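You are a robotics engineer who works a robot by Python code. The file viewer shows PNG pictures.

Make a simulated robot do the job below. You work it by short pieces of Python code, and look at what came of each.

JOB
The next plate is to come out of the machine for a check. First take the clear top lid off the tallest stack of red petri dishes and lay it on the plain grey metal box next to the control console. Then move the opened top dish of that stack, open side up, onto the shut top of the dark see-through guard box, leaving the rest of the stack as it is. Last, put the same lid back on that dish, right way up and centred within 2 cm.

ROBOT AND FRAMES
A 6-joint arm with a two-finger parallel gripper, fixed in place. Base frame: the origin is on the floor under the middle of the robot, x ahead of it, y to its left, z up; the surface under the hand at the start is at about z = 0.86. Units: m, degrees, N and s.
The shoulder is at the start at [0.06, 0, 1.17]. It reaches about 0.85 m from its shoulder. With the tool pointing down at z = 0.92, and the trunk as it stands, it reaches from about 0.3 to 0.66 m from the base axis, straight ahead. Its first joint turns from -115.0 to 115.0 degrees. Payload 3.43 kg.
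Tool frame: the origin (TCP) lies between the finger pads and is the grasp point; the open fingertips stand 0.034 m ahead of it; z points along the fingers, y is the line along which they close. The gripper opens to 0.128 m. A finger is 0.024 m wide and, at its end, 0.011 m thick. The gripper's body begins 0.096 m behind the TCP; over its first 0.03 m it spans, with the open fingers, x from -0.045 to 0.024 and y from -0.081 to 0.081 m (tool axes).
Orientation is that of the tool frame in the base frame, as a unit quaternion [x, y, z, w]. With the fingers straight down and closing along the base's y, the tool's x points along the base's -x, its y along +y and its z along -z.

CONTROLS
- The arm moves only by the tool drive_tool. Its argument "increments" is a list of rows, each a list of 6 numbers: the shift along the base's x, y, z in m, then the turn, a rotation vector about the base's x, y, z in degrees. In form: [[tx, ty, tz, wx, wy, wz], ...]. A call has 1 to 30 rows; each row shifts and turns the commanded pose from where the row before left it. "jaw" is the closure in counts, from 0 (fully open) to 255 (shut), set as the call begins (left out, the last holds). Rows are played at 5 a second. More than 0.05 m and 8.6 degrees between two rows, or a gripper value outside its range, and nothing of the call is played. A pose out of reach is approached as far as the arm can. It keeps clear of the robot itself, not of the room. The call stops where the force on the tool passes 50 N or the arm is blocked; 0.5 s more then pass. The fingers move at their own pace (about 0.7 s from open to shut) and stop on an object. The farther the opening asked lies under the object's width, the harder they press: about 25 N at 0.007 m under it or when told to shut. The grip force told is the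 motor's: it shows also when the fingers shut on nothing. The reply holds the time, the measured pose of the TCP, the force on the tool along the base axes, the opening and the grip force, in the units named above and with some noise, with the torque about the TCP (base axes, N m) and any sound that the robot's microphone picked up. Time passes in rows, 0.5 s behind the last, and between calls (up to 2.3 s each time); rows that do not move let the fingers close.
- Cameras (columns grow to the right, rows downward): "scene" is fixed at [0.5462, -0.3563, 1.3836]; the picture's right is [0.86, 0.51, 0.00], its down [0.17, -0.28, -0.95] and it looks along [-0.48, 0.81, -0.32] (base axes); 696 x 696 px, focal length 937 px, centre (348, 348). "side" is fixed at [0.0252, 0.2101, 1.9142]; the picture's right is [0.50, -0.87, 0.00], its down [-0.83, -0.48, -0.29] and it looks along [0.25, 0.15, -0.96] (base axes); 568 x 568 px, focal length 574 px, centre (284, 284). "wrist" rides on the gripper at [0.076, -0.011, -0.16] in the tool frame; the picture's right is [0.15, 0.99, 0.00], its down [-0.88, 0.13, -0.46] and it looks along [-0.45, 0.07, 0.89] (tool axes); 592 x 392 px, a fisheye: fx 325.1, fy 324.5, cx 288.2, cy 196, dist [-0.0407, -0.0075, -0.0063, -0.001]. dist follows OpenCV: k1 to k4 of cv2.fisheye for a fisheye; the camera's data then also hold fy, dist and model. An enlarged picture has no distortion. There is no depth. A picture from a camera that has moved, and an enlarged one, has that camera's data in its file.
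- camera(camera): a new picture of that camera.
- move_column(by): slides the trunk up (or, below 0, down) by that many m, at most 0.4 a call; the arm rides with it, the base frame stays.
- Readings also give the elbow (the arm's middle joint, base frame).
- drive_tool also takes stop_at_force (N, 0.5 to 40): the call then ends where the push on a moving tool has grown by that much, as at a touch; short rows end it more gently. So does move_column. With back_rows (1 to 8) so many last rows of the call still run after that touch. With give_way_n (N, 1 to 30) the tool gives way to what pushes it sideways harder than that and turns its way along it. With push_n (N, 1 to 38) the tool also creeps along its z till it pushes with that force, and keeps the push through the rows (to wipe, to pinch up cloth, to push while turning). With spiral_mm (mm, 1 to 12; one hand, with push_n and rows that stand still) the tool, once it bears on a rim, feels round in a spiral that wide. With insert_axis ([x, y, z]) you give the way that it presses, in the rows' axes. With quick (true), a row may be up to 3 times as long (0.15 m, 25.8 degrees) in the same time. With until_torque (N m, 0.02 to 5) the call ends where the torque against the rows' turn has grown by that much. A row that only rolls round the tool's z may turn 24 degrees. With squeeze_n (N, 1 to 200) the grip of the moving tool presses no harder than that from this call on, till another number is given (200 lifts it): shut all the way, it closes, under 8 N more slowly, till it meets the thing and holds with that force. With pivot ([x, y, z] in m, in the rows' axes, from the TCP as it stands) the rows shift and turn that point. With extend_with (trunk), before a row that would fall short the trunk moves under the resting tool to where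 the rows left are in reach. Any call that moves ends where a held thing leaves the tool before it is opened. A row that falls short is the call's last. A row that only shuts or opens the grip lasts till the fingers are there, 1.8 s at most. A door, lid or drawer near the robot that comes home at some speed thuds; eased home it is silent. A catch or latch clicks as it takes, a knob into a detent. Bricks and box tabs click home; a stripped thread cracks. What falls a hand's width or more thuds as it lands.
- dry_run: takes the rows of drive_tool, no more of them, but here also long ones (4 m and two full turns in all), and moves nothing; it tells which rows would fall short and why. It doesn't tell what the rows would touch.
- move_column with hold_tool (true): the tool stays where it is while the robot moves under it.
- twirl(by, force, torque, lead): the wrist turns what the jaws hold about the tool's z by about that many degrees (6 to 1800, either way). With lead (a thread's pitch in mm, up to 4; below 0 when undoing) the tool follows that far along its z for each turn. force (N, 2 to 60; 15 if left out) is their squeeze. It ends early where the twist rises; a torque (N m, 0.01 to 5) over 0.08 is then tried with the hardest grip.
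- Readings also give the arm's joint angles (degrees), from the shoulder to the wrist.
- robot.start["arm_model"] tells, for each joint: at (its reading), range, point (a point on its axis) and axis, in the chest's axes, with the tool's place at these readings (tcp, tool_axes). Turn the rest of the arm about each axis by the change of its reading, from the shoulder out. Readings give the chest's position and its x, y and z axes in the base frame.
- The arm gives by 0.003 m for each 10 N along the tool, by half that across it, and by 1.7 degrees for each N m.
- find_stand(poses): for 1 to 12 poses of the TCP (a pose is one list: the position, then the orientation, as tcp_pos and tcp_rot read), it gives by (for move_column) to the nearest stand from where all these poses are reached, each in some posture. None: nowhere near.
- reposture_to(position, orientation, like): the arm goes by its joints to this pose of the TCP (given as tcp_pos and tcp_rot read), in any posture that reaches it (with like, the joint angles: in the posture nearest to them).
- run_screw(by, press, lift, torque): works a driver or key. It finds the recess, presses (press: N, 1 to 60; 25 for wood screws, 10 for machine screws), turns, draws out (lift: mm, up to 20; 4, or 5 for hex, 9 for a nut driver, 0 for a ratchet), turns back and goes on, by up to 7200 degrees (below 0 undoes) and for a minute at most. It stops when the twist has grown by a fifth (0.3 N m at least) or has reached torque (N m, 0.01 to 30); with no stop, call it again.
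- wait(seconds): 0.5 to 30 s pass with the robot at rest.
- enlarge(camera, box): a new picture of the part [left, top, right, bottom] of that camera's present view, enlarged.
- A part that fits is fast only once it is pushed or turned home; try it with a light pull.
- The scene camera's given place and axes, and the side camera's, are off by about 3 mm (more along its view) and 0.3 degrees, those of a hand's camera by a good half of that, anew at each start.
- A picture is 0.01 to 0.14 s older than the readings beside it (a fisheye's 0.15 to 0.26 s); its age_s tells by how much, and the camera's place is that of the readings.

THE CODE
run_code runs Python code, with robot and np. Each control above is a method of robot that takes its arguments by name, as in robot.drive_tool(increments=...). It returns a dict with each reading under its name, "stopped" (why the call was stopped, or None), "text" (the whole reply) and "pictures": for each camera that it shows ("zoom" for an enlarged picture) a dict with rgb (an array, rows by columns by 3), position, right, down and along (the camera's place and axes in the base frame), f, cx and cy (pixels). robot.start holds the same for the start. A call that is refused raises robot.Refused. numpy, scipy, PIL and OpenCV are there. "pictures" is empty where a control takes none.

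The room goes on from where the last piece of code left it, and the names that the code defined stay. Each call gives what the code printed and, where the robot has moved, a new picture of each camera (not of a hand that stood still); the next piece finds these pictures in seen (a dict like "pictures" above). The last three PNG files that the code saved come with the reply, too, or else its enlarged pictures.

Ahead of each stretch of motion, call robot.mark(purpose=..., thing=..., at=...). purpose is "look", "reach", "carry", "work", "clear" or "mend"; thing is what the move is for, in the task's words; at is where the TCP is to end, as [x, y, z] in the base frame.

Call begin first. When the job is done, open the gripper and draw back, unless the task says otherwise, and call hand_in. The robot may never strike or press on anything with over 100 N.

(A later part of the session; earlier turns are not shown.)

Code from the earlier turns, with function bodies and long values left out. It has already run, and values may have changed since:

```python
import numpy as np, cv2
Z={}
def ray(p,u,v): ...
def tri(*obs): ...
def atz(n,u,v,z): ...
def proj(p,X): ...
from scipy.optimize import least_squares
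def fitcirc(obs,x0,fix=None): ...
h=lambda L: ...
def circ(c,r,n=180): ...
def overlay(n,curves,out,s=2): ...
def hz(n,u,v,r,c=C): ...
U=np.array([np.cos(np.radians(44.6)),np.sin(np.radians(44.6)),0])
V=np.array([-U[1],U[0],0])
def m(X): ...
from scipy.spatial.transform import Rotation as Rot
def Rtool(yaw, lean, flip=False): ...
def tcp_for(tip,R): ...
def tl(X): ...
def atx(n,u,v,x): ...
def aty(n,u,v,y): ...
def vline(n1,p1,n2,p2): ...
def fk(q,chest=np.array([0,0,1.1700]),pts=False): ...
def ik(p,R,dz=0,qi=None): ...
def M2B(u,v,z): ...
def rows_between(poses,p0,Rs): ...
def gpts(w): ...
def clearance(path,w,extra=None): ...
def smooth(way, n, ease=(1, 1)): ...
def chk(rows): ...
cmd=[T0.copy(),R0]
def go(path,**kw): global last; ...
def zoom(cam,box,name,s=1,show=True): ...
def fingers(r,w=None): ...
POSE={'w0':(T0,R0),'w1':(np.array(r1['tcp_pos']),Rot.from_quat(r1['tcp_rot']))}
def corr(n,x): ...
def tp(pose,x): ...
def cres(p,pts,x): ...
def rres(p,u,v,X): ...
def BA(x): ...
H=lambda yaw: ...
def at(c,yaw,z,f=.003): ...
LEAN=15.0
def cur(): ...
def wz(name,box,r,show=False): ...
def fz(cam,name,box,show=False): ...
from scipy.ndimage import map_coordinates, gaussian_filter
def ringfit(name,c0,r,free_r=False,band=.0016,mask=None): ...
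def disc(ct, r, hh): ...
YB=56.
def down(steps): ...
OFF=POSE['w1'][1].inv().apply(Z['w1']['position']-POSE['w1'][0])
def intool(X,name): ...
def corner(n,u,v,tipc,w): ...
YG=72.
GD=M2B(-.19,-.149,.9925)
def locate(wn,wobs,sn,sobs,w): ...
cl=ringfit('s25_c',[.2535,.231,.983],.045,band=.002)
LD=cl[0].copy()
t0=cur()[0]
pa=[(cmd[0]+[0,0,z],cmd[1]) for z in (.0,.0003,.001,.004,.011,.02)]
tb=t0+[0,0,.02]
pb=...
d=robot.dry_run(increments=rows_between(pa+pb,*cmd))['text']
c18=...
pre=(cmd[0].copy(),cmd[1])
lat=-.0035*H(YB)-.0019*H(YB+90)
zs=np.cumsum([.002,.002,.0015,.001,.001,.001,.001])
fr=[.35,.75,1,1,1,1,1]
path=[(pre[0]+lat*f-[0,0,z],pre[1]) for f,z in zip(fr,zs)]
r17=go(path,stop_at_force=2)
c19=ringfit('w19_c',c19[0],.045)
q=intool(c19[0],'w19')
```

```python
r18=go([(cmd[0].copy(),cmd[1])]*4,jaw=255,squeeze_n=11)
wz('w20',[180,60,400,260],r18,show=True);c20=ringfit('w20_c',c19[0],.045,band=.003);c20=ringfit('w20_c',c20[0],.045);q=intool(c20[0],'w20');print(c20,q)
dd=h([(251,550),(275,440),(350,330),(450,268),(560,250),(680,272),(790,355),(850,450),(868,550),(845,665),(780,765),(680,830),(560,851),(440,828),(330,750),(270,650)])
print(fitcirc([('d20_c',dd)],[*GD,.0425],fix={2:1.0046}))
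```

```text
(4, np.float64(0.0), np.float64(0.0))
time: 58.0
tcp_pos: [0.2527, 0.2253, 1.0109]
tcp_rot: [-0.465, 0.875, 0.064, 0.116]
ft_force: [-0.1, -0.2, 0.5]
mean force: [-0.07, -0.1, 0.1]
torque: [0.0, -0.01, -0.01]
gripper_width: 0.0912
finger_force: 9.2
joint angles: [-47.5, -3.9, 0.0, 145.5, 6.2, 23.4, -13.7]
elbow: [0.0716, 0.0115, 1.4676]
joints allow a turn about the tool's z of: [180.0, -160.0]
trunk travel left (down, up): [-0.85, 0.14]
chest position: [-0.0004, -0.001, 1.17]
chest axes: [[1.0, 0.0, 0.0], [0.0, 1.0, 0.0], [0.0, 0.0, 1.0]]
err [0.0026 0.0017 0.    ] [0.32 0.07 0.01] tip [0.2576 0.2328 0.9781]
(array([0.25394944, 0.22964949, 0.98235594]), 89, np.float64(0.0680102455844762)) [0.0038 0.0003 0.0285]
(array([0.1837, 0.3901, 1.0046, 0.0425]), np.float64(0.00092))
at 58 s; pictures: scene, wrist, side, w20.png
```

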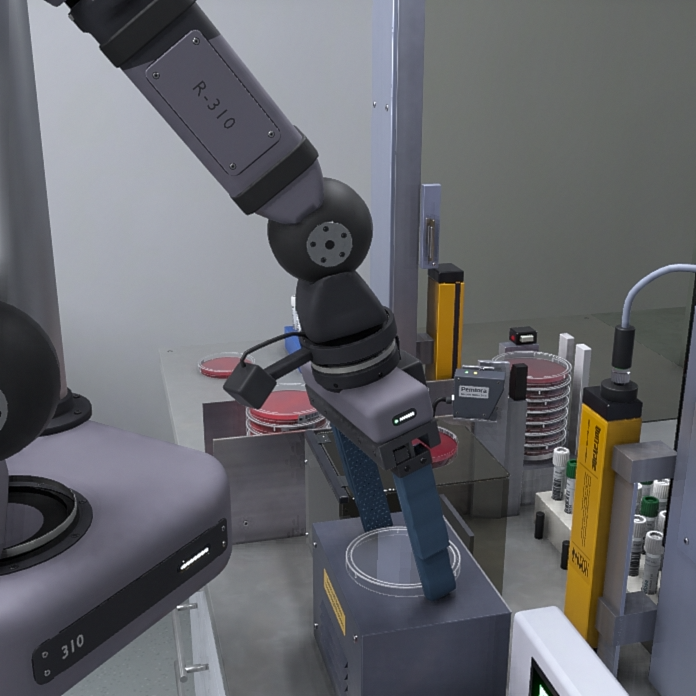

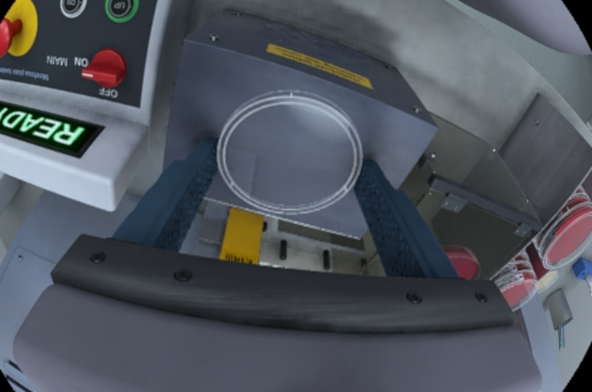

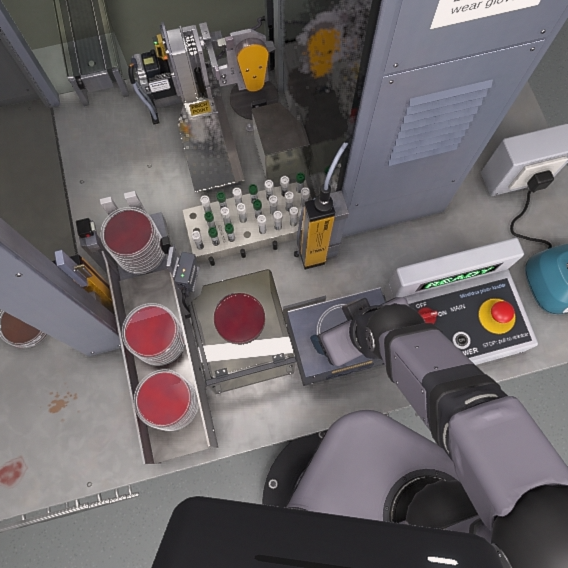

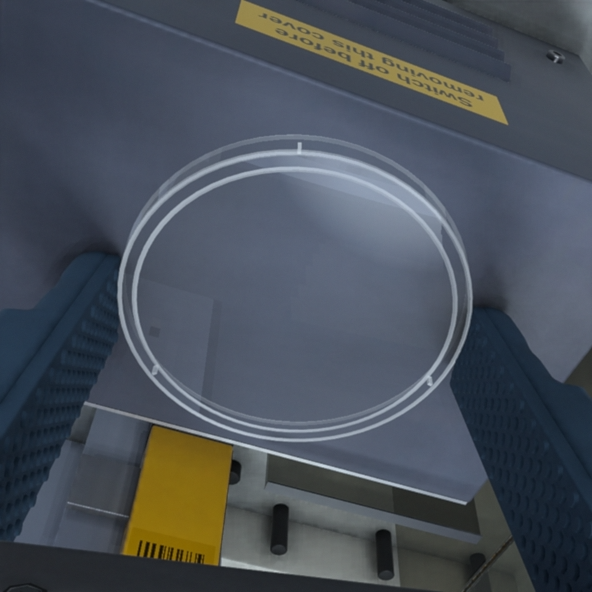

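```python
cmd[0]=cmd[0]+np.array([.0013,.002,0])
DS=np.array([.1837,.3901,1.0046])
t0=cur()[0];te=at(DS,YG,1.013,.0048)
path=[(cmd[0]+[0,0,z],cmd[1]) for z in (.0005,.002)]+smooth([(t0+[0,0,.002],YB,LEAN),(t0+[0,0,.022],YB,LEAN),(t0+[0,0,.046]+.014*V,57.5,LEAN),((t0+te)/2*[1,1,0]+[0,0,1.038],64,LEAN),(te+[0,0,.02]-.016*V-.005*U,70.5,LEAN),(te+[0,0,.008],YG,LEAN),(te,YG,LEAN)],19,ease=(1,2))
print(clearance(path,.0912,disc([.004,0,.0285],.046,.0075)))
print(np.array([p+R.apply([0,0,.034]) for p,R in path]).round(3))
d=robot.dry_run(increments=rows_between(path,*cmd))['text'];print(d)
if 'every row' in d:
    robot.mark(purpose='carry',thing='clear lid back onto the dish on the guard box',at=[float(x) for x in path[-1][0]-[0,0,.011]])
    r19=go(path)
    wz('w21',[200,70,380,235],r19);fz('scene','s28',[355,390,470,485])
    c21=ringfit('w21_c',tp(POSE['w21'],[.0038,.0003,.0285]),.045,band=.002);print(c21,intool(c21[0],'w21'))
    overlay('w21_c',[],'o1.png');overlay('s28_c',[],'o2.png')
```

```text
{'reader': (0.036, 17), 'console': (0.025, 0)}
[[0.256 0.233 0.979]
 [0.256 0.233 0.98 ]
 [0.256 0.233 0.983]
 [0.256 0.233 0.99 ]
 [0.256 0.233 1.001]
 [0.252 0.237 1.016]
 [0.245 0.245 1.025]
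 [0.24  0.256 1.03 ]
 [0.235 0.272 1.034]
 [0.229 0.289 1.036]
 [0.224 0.306 1.038]
 [0.218 0.321 1.038]
 [0.212 0.336 1.037]
 [0.205 0.352 1.037]
 [0.199 0.366 1.035]
 [0.193 0.379 1.033]
 [0.187 0.39  1.028]
 [0.185 0.395 1.021]
 [0.185 0.395 1.016]
 [0.185 0.395 1.013]
 [0.185 0.395 1.013]]
every row is in reach
(21, np.float64(0.0179), np.float64(1.51))
time: 62.5
tcp_pos: [0.1826, 0.3846, 1.0469]
tcp_rot: [-0.582, 0.802, 0.078, 0.105]
ft_force: [-0.7, -1.0, 0.5]
torque: [-0.04, -0.04, 0.01]
gripper_width: 0.0912
finger_force: 9.3
joint angles: [-72.4, 9.8, 0.0, 120.3, 0.1, 34.8, 0.4]
elbow: [0.0883, 0.0804, 1.457]
joints allow a turn about the tool's z of: [170.0, -170.0]
trunk travel left (down, up): [-0.85, 0.14]
chest position: [-0.0004, -0.0011, 1.17]
chest axes: [[1.0, 0.0, 0.0], [0.0, 1.0, 0.0001], [0.0, -0.0001, 1.0]]
err [ 0.0001 -0.0017  0.0011] [ 0.09  0.15 -0.04] tip [0.1852 0.393  1.0141]
(array([0.1833079 , 0.38860729, 1.01817363]), 89, np.float64(0.01931456169280085)) [0.0033 0.0004 0.0282]
at 62 s; pictures: scene, wrist, side, o1.png, o2.png
```

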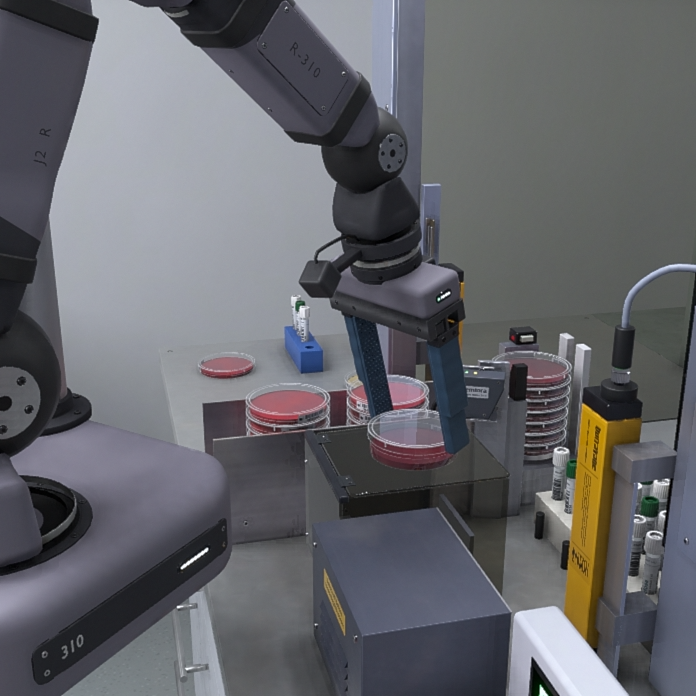

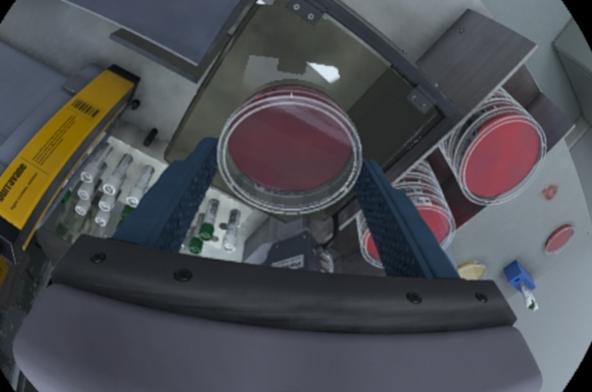

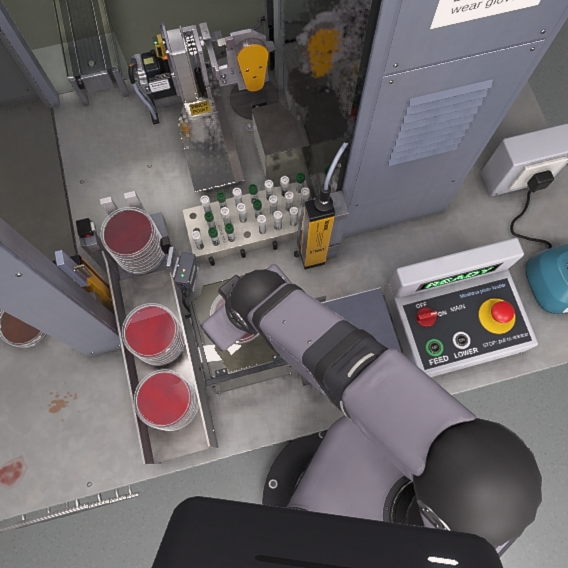

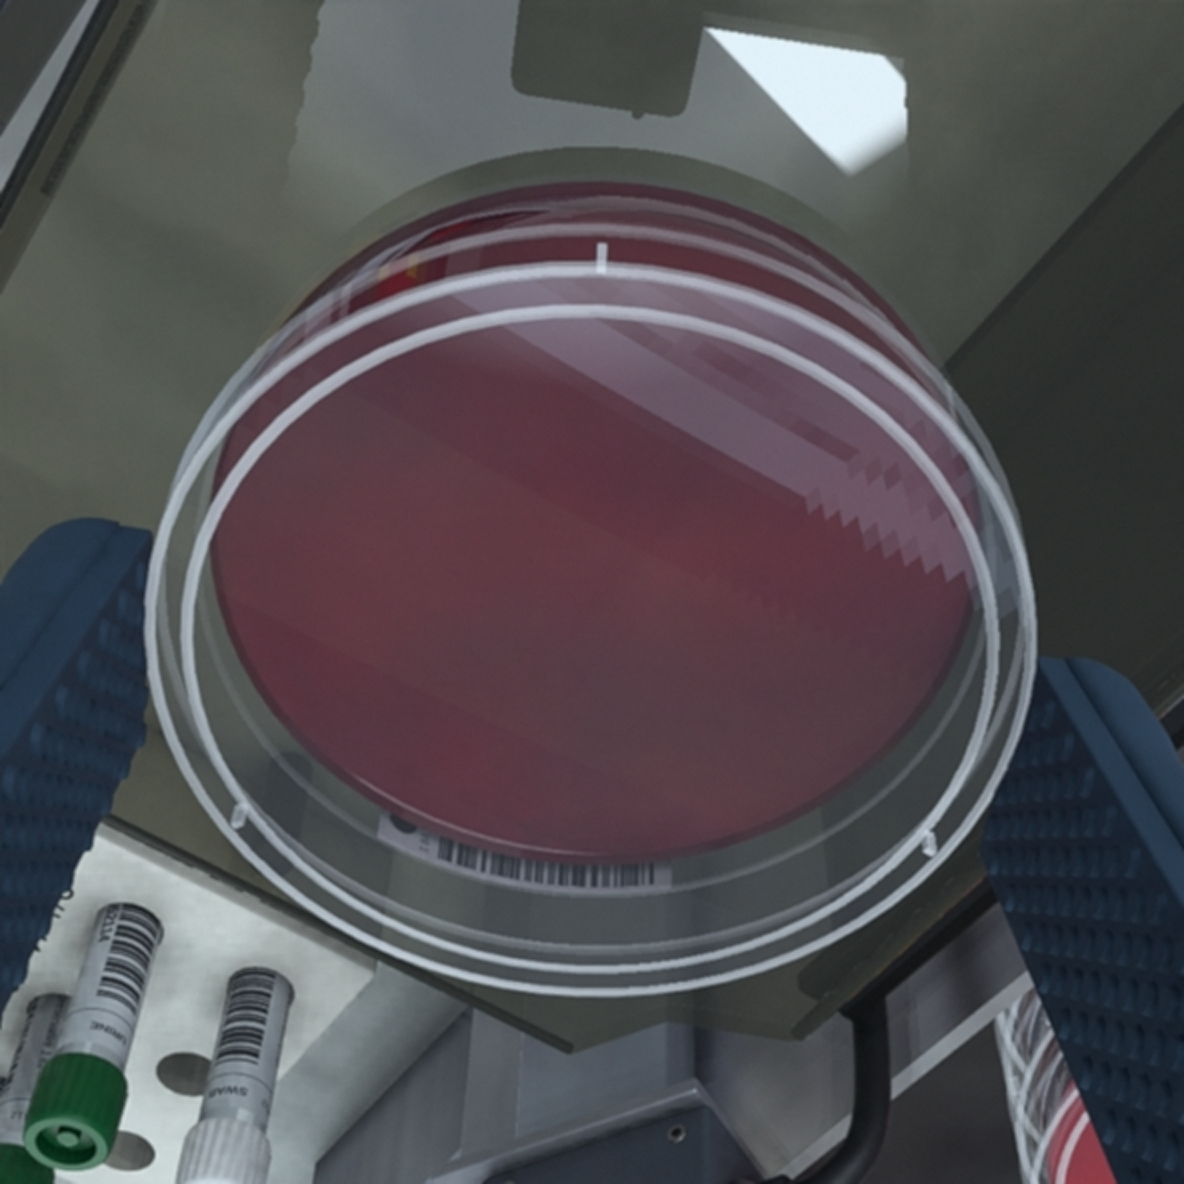

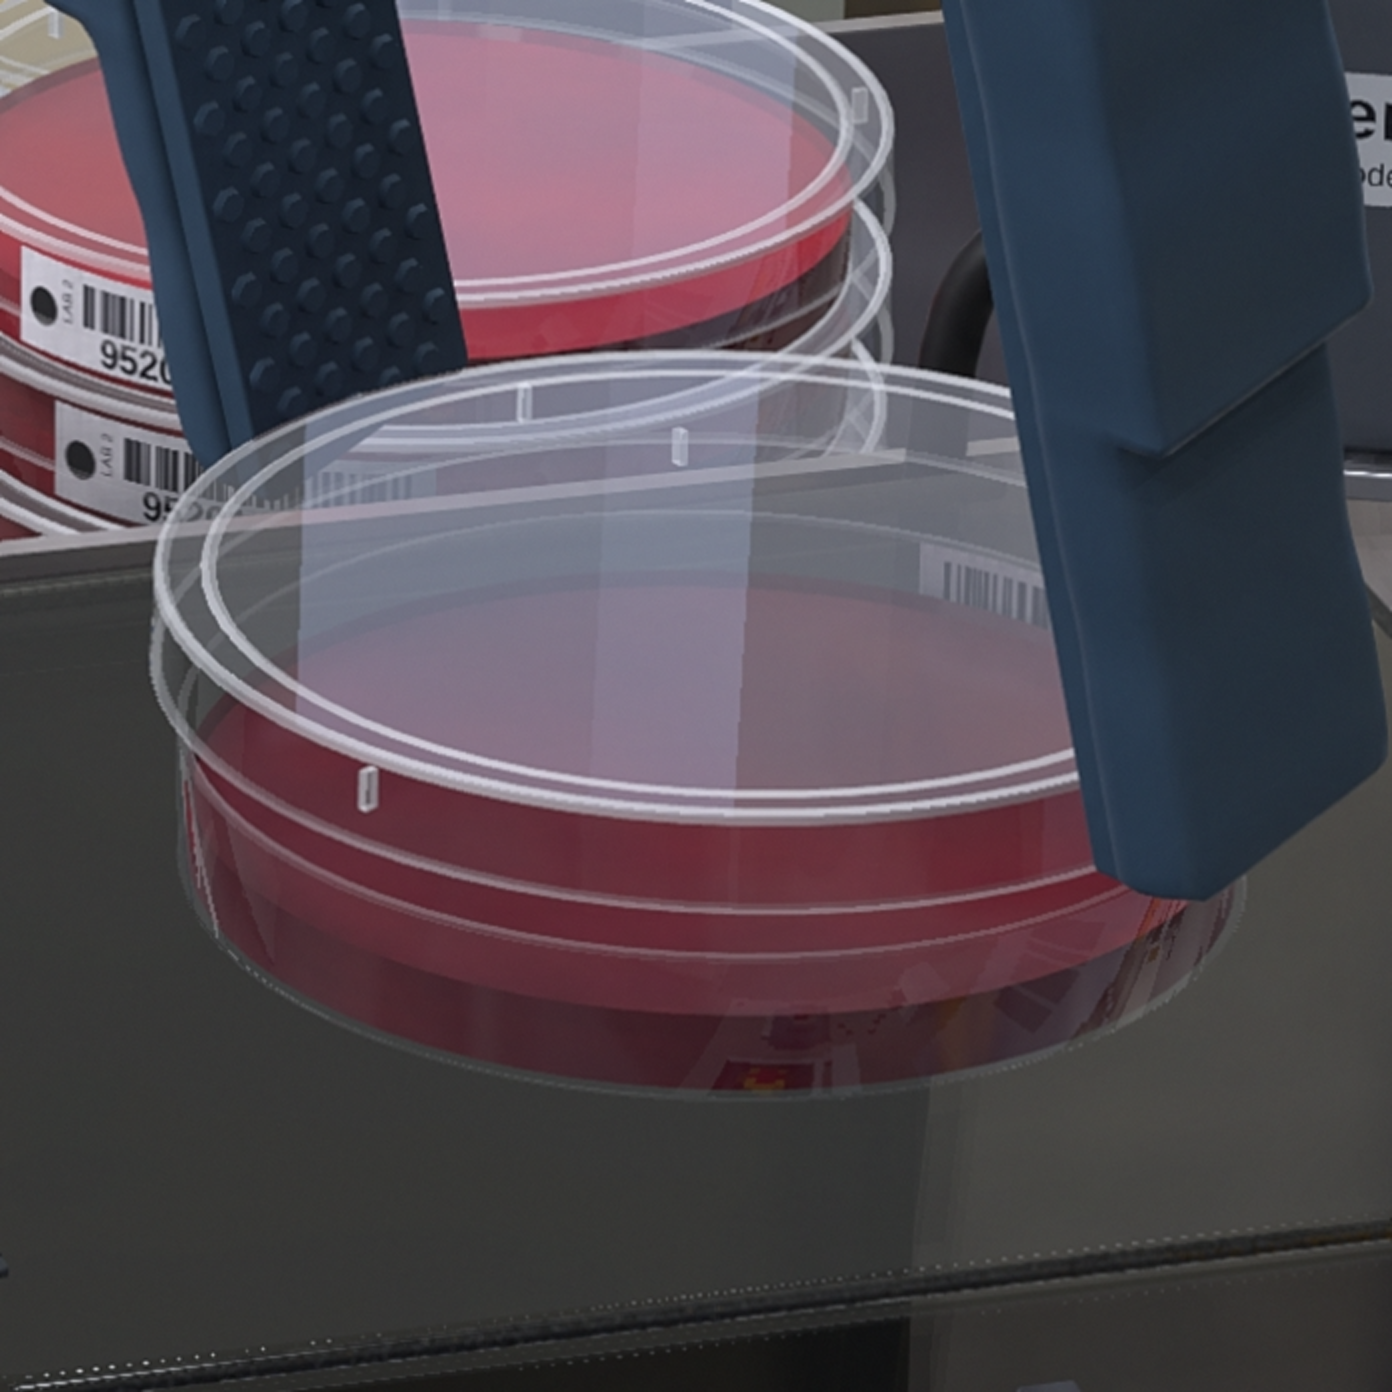

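```python
lid_w=h([(151,630),(175,500),(260,385),(400,300),(600,268),(760,298),(900,385),(995,505),(1030,650),(1000,775),(900,895),(760,968),(600,991),(440,964),(300,885),(195,770)])
lid_s=h([(160,575),(200,485),(320,408),(480,367),(650,355),(850,364),(1000,390),(1060,780),(900,808),(750,813),(550,795),(350,742),(220,668)])
dish_w=h([(600,200),(520,207),(680,209),(197,600),(225,680),(290,778),(380,848),(480,884),(600,895),(720,879),(830,832),(920,745),(975,640)])
dish_s=h([(183,720),(215,640),(300,575),(450,530),(650,512),(850,523),(1020,558),(1120,908),(950,944),(750,957),(550,940),(350,882),(230,805)])
a=fitcirc([('w21_c',lid_w),('s28_c',lid_s)],[.183,.389,1.018,.045]);b=fitcirc([('w21_c',dish_w),('s28_c',dish_s)],[.183,.39,1.005,.0425])
print(a,b,b[0]-a[0])
for n,l,dd_ in (('w21_c',lid_w,dish_w),('s28_c',lid_s,dish_s)):
    a1=fitcirc([(n,l)],a[0],fix={2:a[0][2]});b1=fitcirc([(n,dd_)],b[0],fix={2:b[0][2]});print(n,a1,b1,b1[0]-a1[0])
overlay('w21_c',[(circ(a[0][:3],a[0][3]),(0,255,0)),(circ(b[0][:3],b[0][3]),(255,255,0))],'o1.png')
overlay('s28_c',[(circ(a[0][:3],a[0][3]),(0,255,0)),(circ(b[0][:3],b[0][3]),(255,255,0))],'o2.png')
```

```text
(array([0.1835, 0.3878, 1.0194, 0.0443]), np.float64(0.00149)) (array([0.1841, 0.3857, 1.0071, 0.0422]), np.float64(0.00177)) [ 0.0006 -0.0021 -0.0123 -0.0021]
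w21_c (array([0.183 , 0.3874, 1.0194, 0.0444]), np.float64(0.00078)) (array([0.1832, 0.385 , 1.0071, 0.0427]), np.float64(0.00078)) [ 0.0002 -0.0024 -0.0123 -0.0017]
s28_c (array([0.185 , 0.3891, 1.0194, 0.0448]), np.float64(0.00028)) (array([0.1859, 0.3874, 1.0071, 0.0427]), np.float64(0.00069)) [ 0.0009 -0.0017 -0.0123 -0.0021]
at 62 s; pictures: o1.png, o2.png
```

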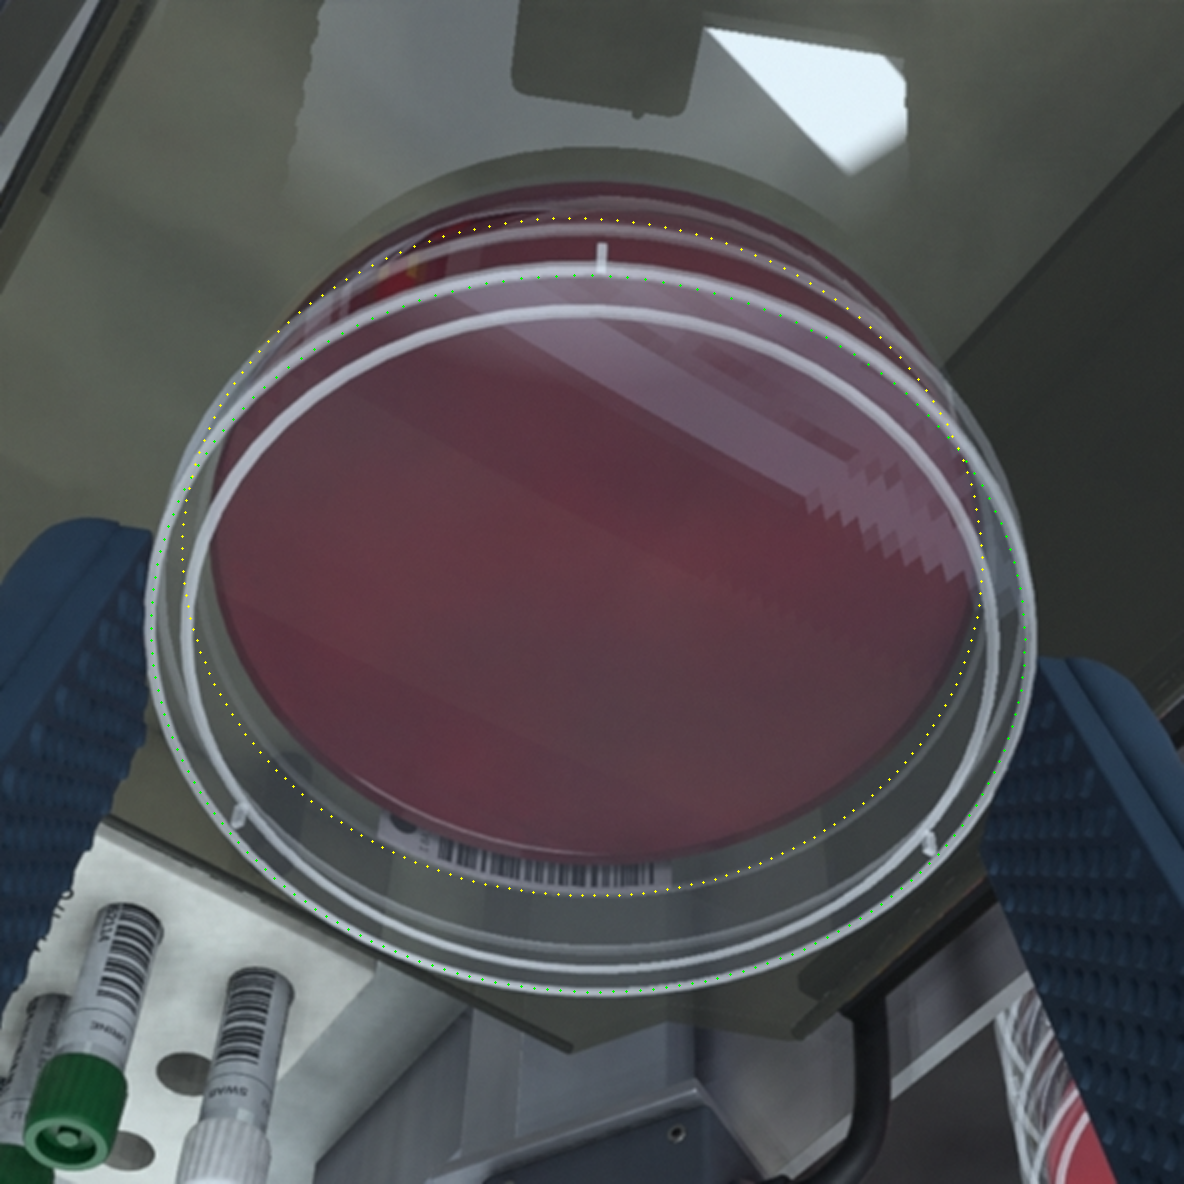

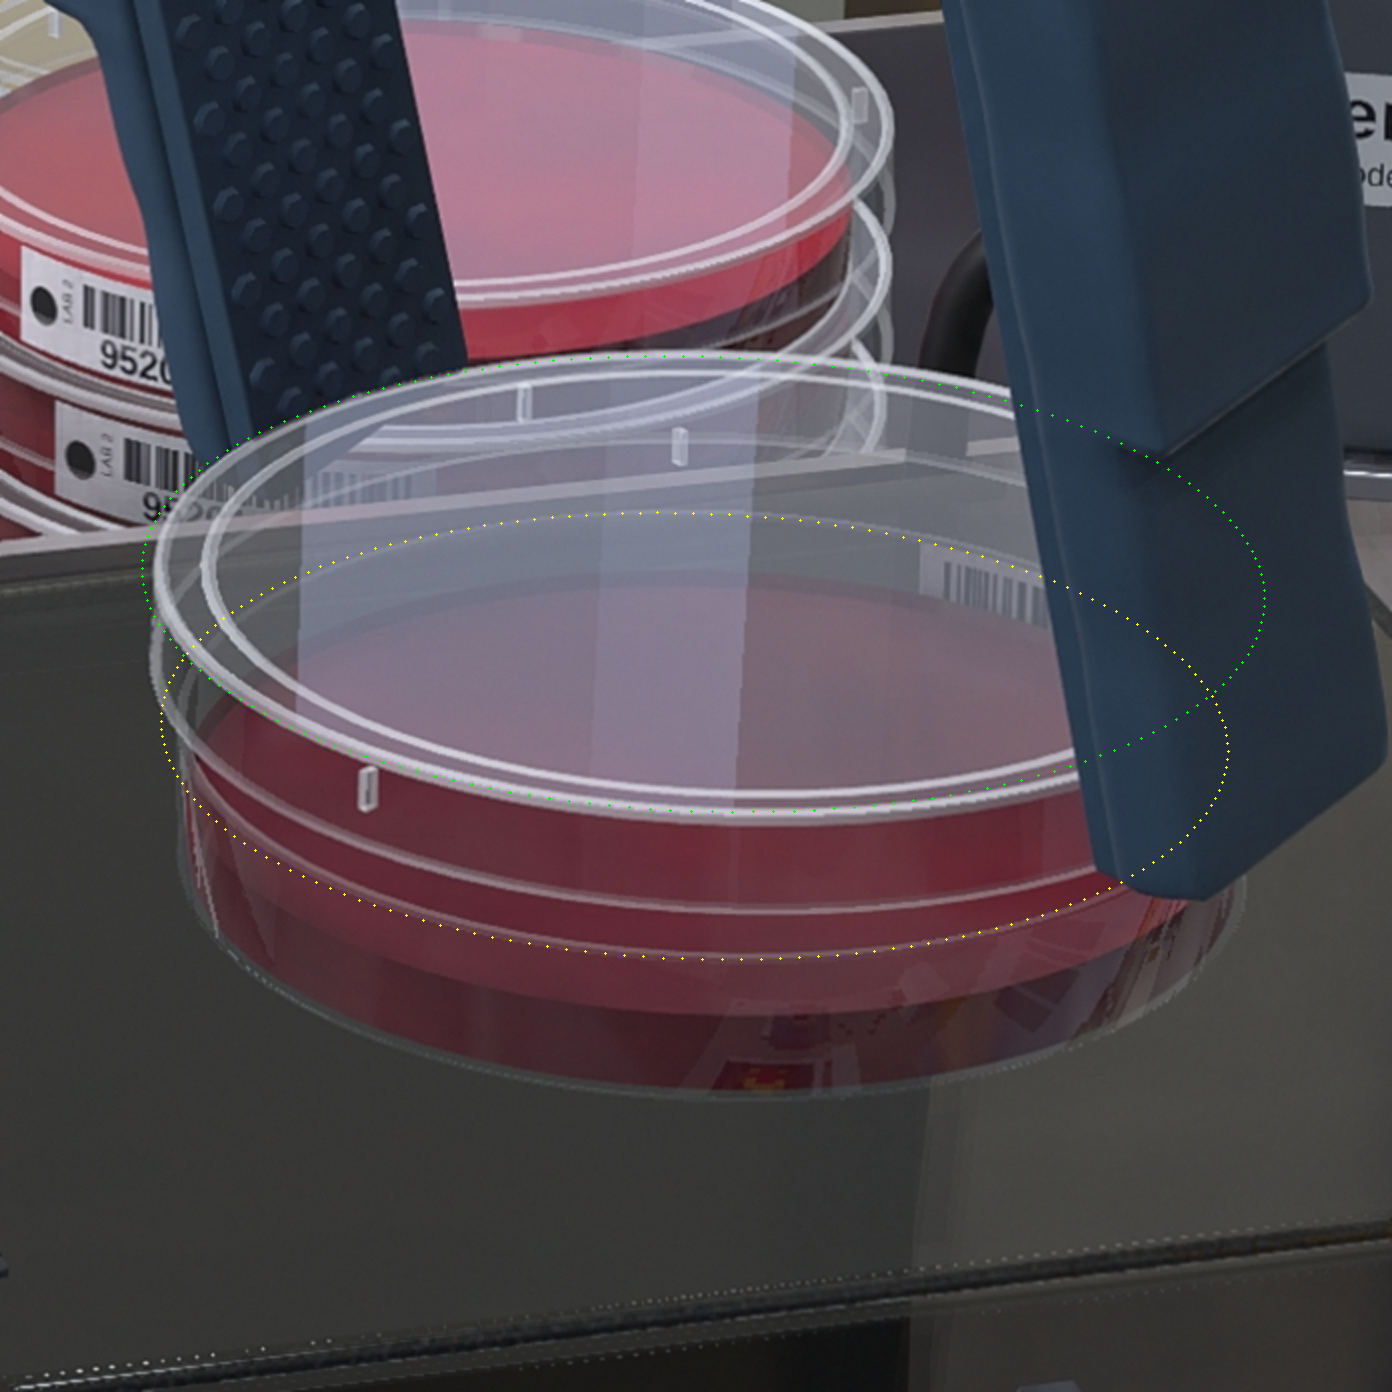

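```python
wz('w22',[150,20,430,280],r19)
def grey(n): return gaussian_filter(Z[n]['rgb'].astype(np.float32).mean(2),.7)
# hinge screws in both pictures
def blob(n,u,v,rad=8):
    g=grey(n)
    for _ in range(3):
        yy,xx=np.mgrid[int(v)-rad:int(v)+rad+1,int(u)-rad:int(u)+rad+1];w=g[yy,xx];w=np.clip(w-np.median(w)-.35*(w.max()-np.median(w)),0,None)
        u,v=(xx*w).sum()/w.sum(),(yy*w).sum()/w.sum()
    return u+.5,v+.5
s17=[blob('w17',*q) for q in [(307,41),(338,65),(543,240),(563,257)]];print(np.round(s17,1))
X=np.array([atz('w17_c',u,v,.9935) for u,v in s17]);print(X)
s22=[blob('w22',*q) for q in proj(Z['w22_c'],X)];print(np.round(s22,1))
# agar edge radially
def agar(n,c,r,angs):
    p=Z[n];im=p['rgb'].astype(np.float32);red=gaussian_filter(im[...,0]-im[...,1],.7);P=[]
    for a_ in np.radians(angs):
        rs=r+np.linspace(-.004,.004,81);Xs=np.stack([c[0]+rs*np.cos(a_),c[1]+rs*np.sin(a_),np.full(81,c[2])],1);q=proj(p,Xs)
        v=map_coordinates(red,[q[:,1]-.5,q[:,0]-.5],order=1);i=np.argmin(np.gradient(gaussian_filter(v,2)));P.append(q[i])
    return np.array(P)
angs=np.arange(72-95,72+96,5)
A17=agar('w17_c',[.183,.389,.999],.042,angs);A22=agar('w22_c',[.183,.389,.999],.042,angs)
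def rfit(n,P,x0,fix):
    s=least_squares(lambda x:np.r_[cres(Z[n],P,x)*1000,[(x[i]-v)*1e5 for i,v in fix.items()]],x0,loss='soft_l1',f_scale=.1,x_scale=.001);return s.x,np.median(np.abs(s.fun))
f17=rfit('w17_c',A17,[.183,.389,.999,.042],{2:.999});print(f17)
f22=rfit('w22_c',A22,f17[0],{3:f17[0][3]});print(f22)
def f(t):
    p=dict(Z['w22_c']);p['position']=p['position']+t
    return np.r_[np.concatenate([rres(p,u,v,Xi) for (u,v),Xi in zip(s22,X)])*1000*2,cres(p,A22,f17[0])*1000]
s=least_squares(f,np.zeros(3),loss='soft_l1',f_scale=.2,x_scale=.001);print('w22 camera shift to agree with w17',s.x.round(4),np.median(np.abs(s.fun)))
print('lid in w17 frame',(c21[0]+s.x).round(4),'dish agar centre',f17[0].round(4))
d17=h([(354,640),(380,540),(450,480),(590,455),(720,495),(800,570),(826,660),(790,770),(700,840),(580,864),(460,828),(380,745)])
print('dish rim w17',fitcirc([('w17_c',d17)],[.183,.389,1.004,.0423],fix={3:.0423}))
overlay('w17_c',[(circ(f17[0][:3],f17[0][3]),(0,255,0)),(circ(f17[0][:3]+[0,0,.005],.0424),(255,255,0))],'o1.png')
```

```text
[[307.7  39.1]
 [337.6  64.5]
 [542.9 238.9]
 [562.9 255.1]]
[[0.1639 0.2986 0.9935]
 [0.1569 0.3057 0.9935]
 [0.097  0.3655 0.9935]
 [0.0898 0.3724 0.9935]]
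[[307.4  29.6]
 [335.7  52.4]
 [528.  217. ]
 [547.1 232.7]]
(array([0.18253812, 0.38960983, 0.999     , 0.04230552]), np.float64(0.02895116920734239))
(array([0.18368139, 0.3891784 , 0.99740873, 0.04230552]), np.float64(0.11124560303947578))
w22 camera shift to agree with w17 [-0.0009  0.0008  0.0011] 0.14587177790758096
lid in w17 frame [0.1825 0.3894 1.0192] dish agar centre [0.1825 0.3896 0.999  0.0423]
dish rim w17 (array([0.1822, 0.3852, 1.0067, 0.0423]), np.float64(0.00158))
at 62 s; pictures: o1.png
```

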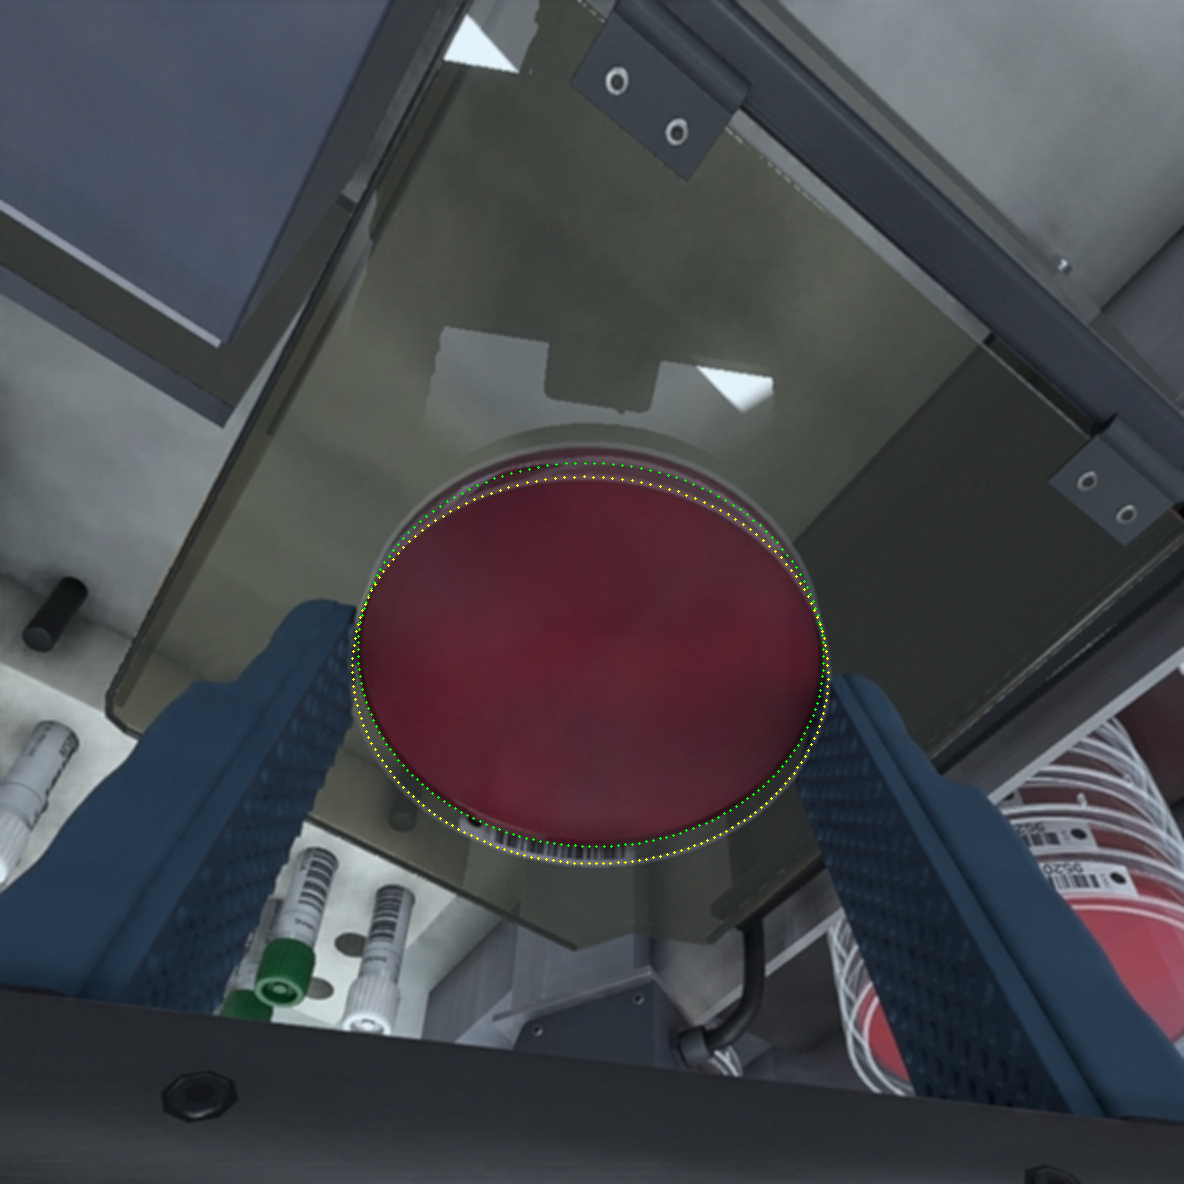

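```python
pre=(cmd[0].copy(),cmd[1])
r20=go(down([.0025,.0025,.002,.002,.0015,.001,.001,.001,.001,.001,.001]),stop_at_force=2.5)
if r20['stopped']: cmd[0]=np.r_[pre[0][:2],r20['tcp_pos'][2]];cmd[1]=pre[1]
wz('w23',[200,70,380,235],r20,show=True);fz('scene','s29',[355,390,470,485])
overlay('s29_c',[],'o2.png')
```

```text
(11, np.float64(0.0025), np.float64(0.0))
time: 64.0
tcp_pos: [0.1833, 0.3861, 1.0384]
tcp_rot: [-0.581, 0.803, 0.079, 0.105]
ft_force: [1.1, -0.2, 0.1]
torque: [0.02, 0.05, 0.05]
gripper_width: 0.0912
finger_force: 9.4
joint angles: [-72.3, 10.6, 0.0, 120.8, 0.1, 33.4, 0.3]
elbow: [0.0879, 0.0856, 1.4534]
joints allow a turn about the tool's z of: [170.0, -170.0]
trunk travel left (down, up): [-0.85, 0.14]
chest position: [-0.0004, -0.0011, 1.17]
chest axes: [[1.0, 0.0, 0.0], [0.0, 1.0, 0.0001], [0.0, -0.0001, 1.0]]
stopped in row 5: the force on the tool changed by as much as was asked; the commanded pose now lies on the row's line, as far along as the tool got
err [ 0.0008 -0.0002  0.0091] [ 0.18  0.23 -0.19] tip [0.1859 0.3946 1.0056]
at 64 s; pictures: scene, wrist, side, w23.png, o2.png
```

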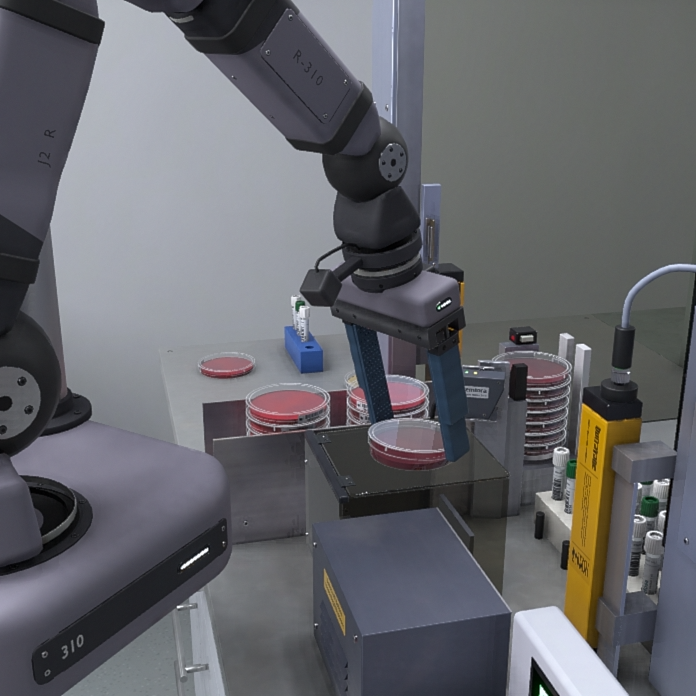

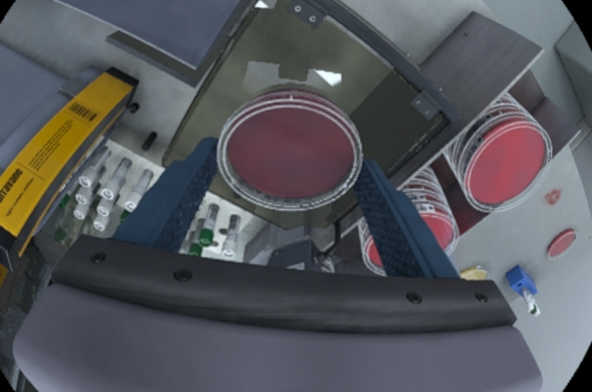

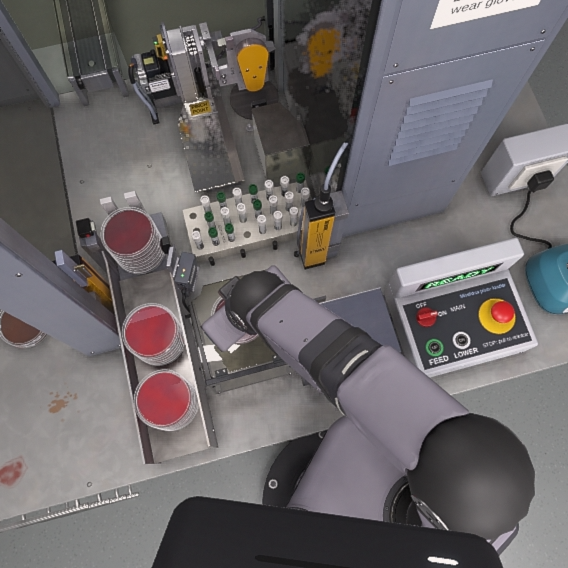

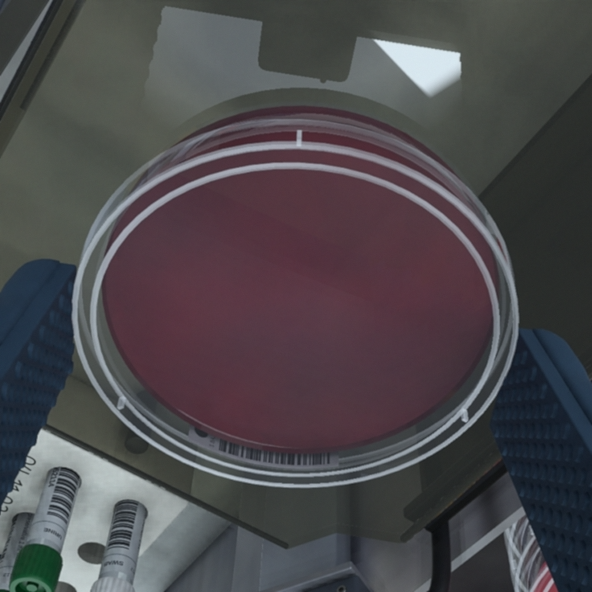

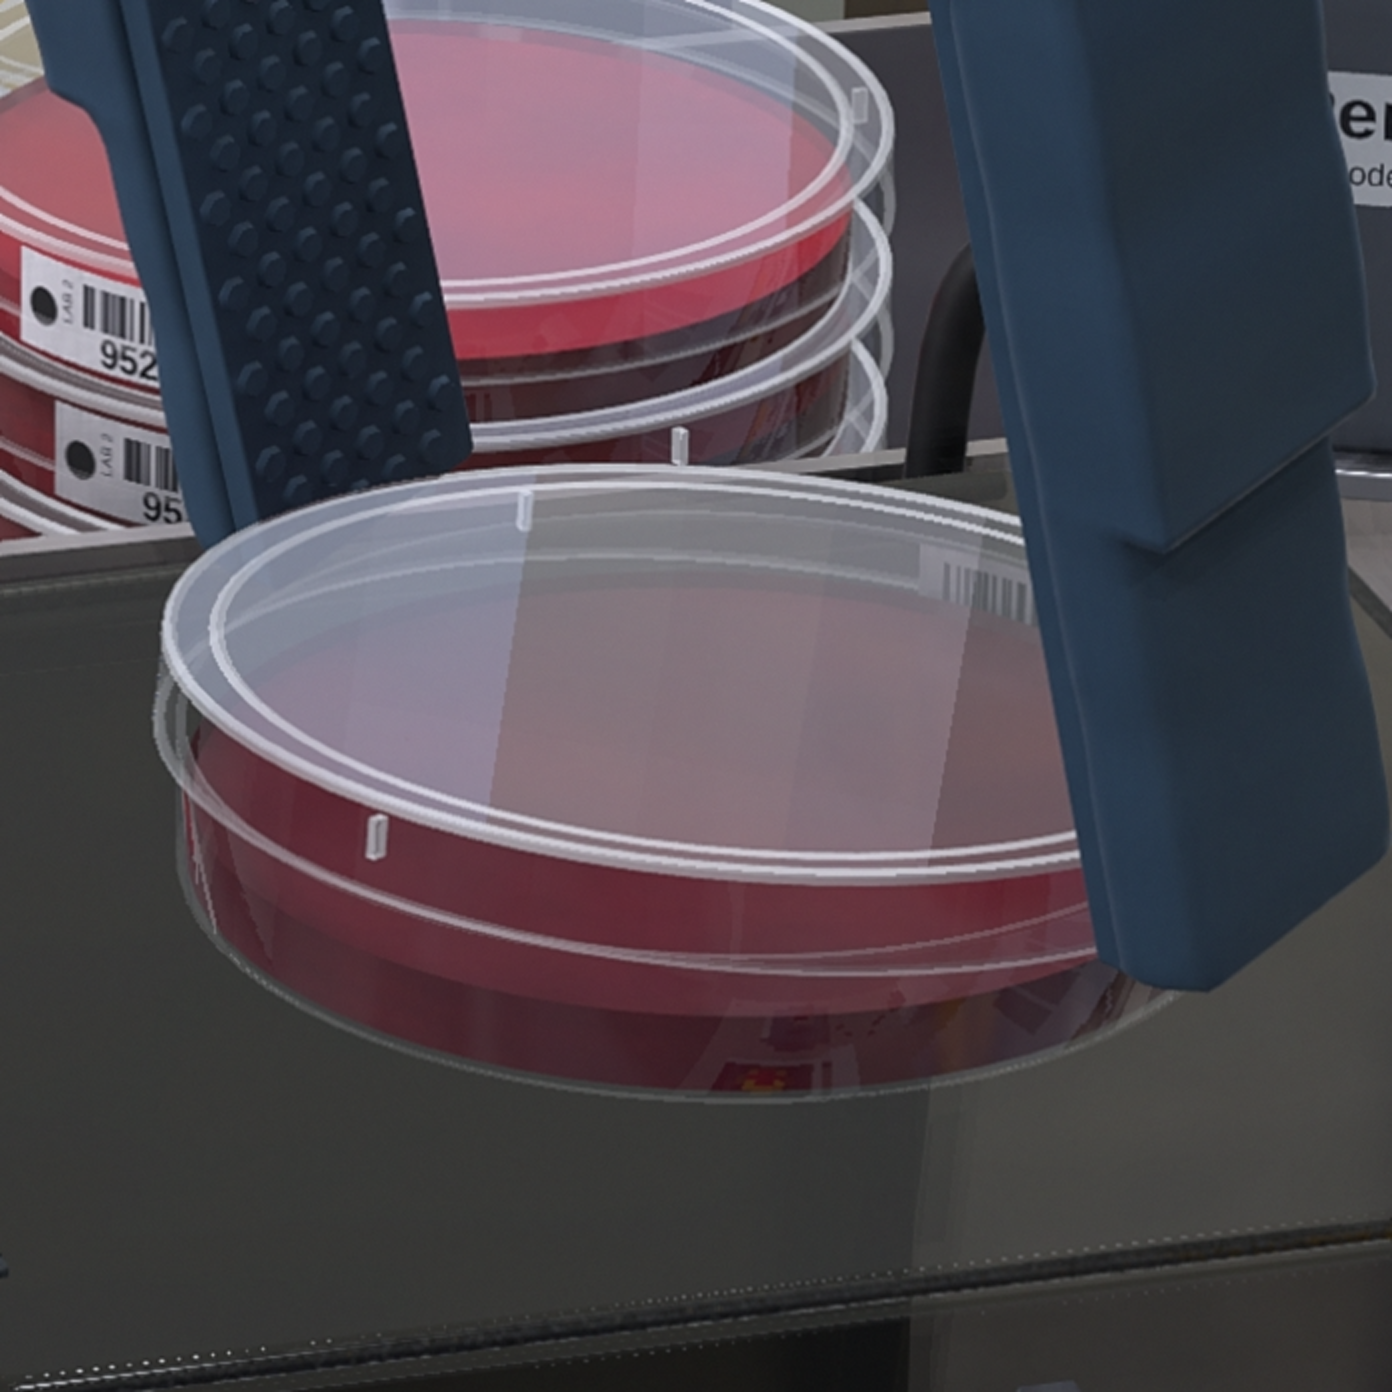

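```python
wz('w24',[150,20,430,280],r20)
def ring5(name,c0,r,tilt0=(0,0),band=.002,it=5):
    p=Z[name];g=gaussian_filter(p['rgb'].astype(float).min(2),.8);x=np.r_[c0,tilt0]
    def pts3(x,rs,a_):
        Rr=Rot.from_rotvec([x[3],x[4],0]);return Rr.apply(np.stack([rs*np.cos(a_),rs*np.sin(a_),0*rs*a_],1))+x[:3]
    for k in range(it):
        P=[]
        for a_ in np.radians(np.arange(0,360,4)):
            q=proj(p,pts3(x,r+np.linspace(-band,band,41),np.full(41,a_)))
            if q.min()<2 or q.max()>g.shape[0]-3: continue
            v=map_coordinates(g,[q[:,1]-.5,q[:,0]-.5],order=1);i=v.argmax()
            if 2<i<38 and v[i]-max(v[:i].min(),v[i:].min())>18: P.append(q[i])
        def f(x):
            Rr=Rot.from_rotvec([x[3],x[4],0]).inv();pp=dict(p);pp['position']=Rr.apply(p['position']-x[:3])
            for a in ('right','down','along'): pp[a]=Rr.apply(p[a])
            return cres(pp,P,[0,0,0,r])*1000
        s=least_squares(f,x,loss='soft_l1',f_scale=.15,x_scale=[.001]*3+[.02]*2);x=s.x
    return x,len(P),np.median(np.abs(s.fun)),pts3(x,np.full(180,r),np.linspace(0,2*np.pi,180))
L=H(YG+90)
p0=Z['w23']['position']-POSE['w23'][1].apply(OFF)
x5=ring5('w23_c',p0+POSE['w23'][1].apply([.0033,.0004,.0282]),.045,tuple(np.radians(4)*L[:2]))
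print(x5[0][:3].round(4),np.degrees(x5[0][3:]@L[:2]).round(1),np.degrees(x5[0][3:]@H(YG)[:2]).round(1),x5[1:3],intool(x5[0][:3],'w23'))
x50=ring5('w21_c',c21[0],.045);print('before',x50[0][:3].round(4),np.degrees(x50[0][3:]@L[:2]).round(1),np.degrees(x50[0][3:]@H(YG)[:2]).round(1))
s24=[blob('w24',*q) for q in proj(Z['w24_c'],X)];A24=agar('w24_c',[.183,.389,.999],.042,angs)
def f(t):
    p=dict(Z['w24_c']);p['position']=p['position']+t
    return np.r_[np.concatenate([rres(p,u,v,Xi) for (u,v),Xi in zip(s24,X)])*1000*2,cres(p,A24,f17[0])*1000]
s=least_squares(f,np.zeros(3),loss='soft_l1',f_scale=.2,x_scale=.001);print(s.x.round(4),np.median(np.abs(s.fun)))
d=x5[0][:3]+s.x-f17[0][:3];print('lid minus dish: fwd %.4f left %.4f z %.4f'%(d@H(YG),d@L,d[2]))
overlay('w23_c',[(x5[3],(0,255,0)),(circ(f17[0][:3]-s.x+[0,0,.005],.0424),(255,255,0))],'o1.png')
xs=ring5('s29_c',[.1855,.391,1.011],.045,tuple(np.radians(4)*L[:2]),band=.003);print('scene',xs[0][:3].round(4),np.degrees(xs[0][3:]@L[:2]).round(1),np.degrees(xs[0][3:]@H(YG)[:2]).round(1),xs[1:3])
```

```text
[0.1839 0.3889 1.0104] 4.8 -0.5 (90, np.float64(0.05413228376018123)) [0.0039 0.0004 0.0283]
before [0.1833 0.3885 1.0183] 0.1 0.0
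[-0.0006  0.0004  0.0012] 0.11563906452883203
lid minus dish: fwd -0.0000 left -0.0009 z 0.0127
scene [0.1894 0.3829 1.0151] 5.0 -1.0 (57, np.float64(0.05833297675767329))
at 64 s; pictures: o1.png
```

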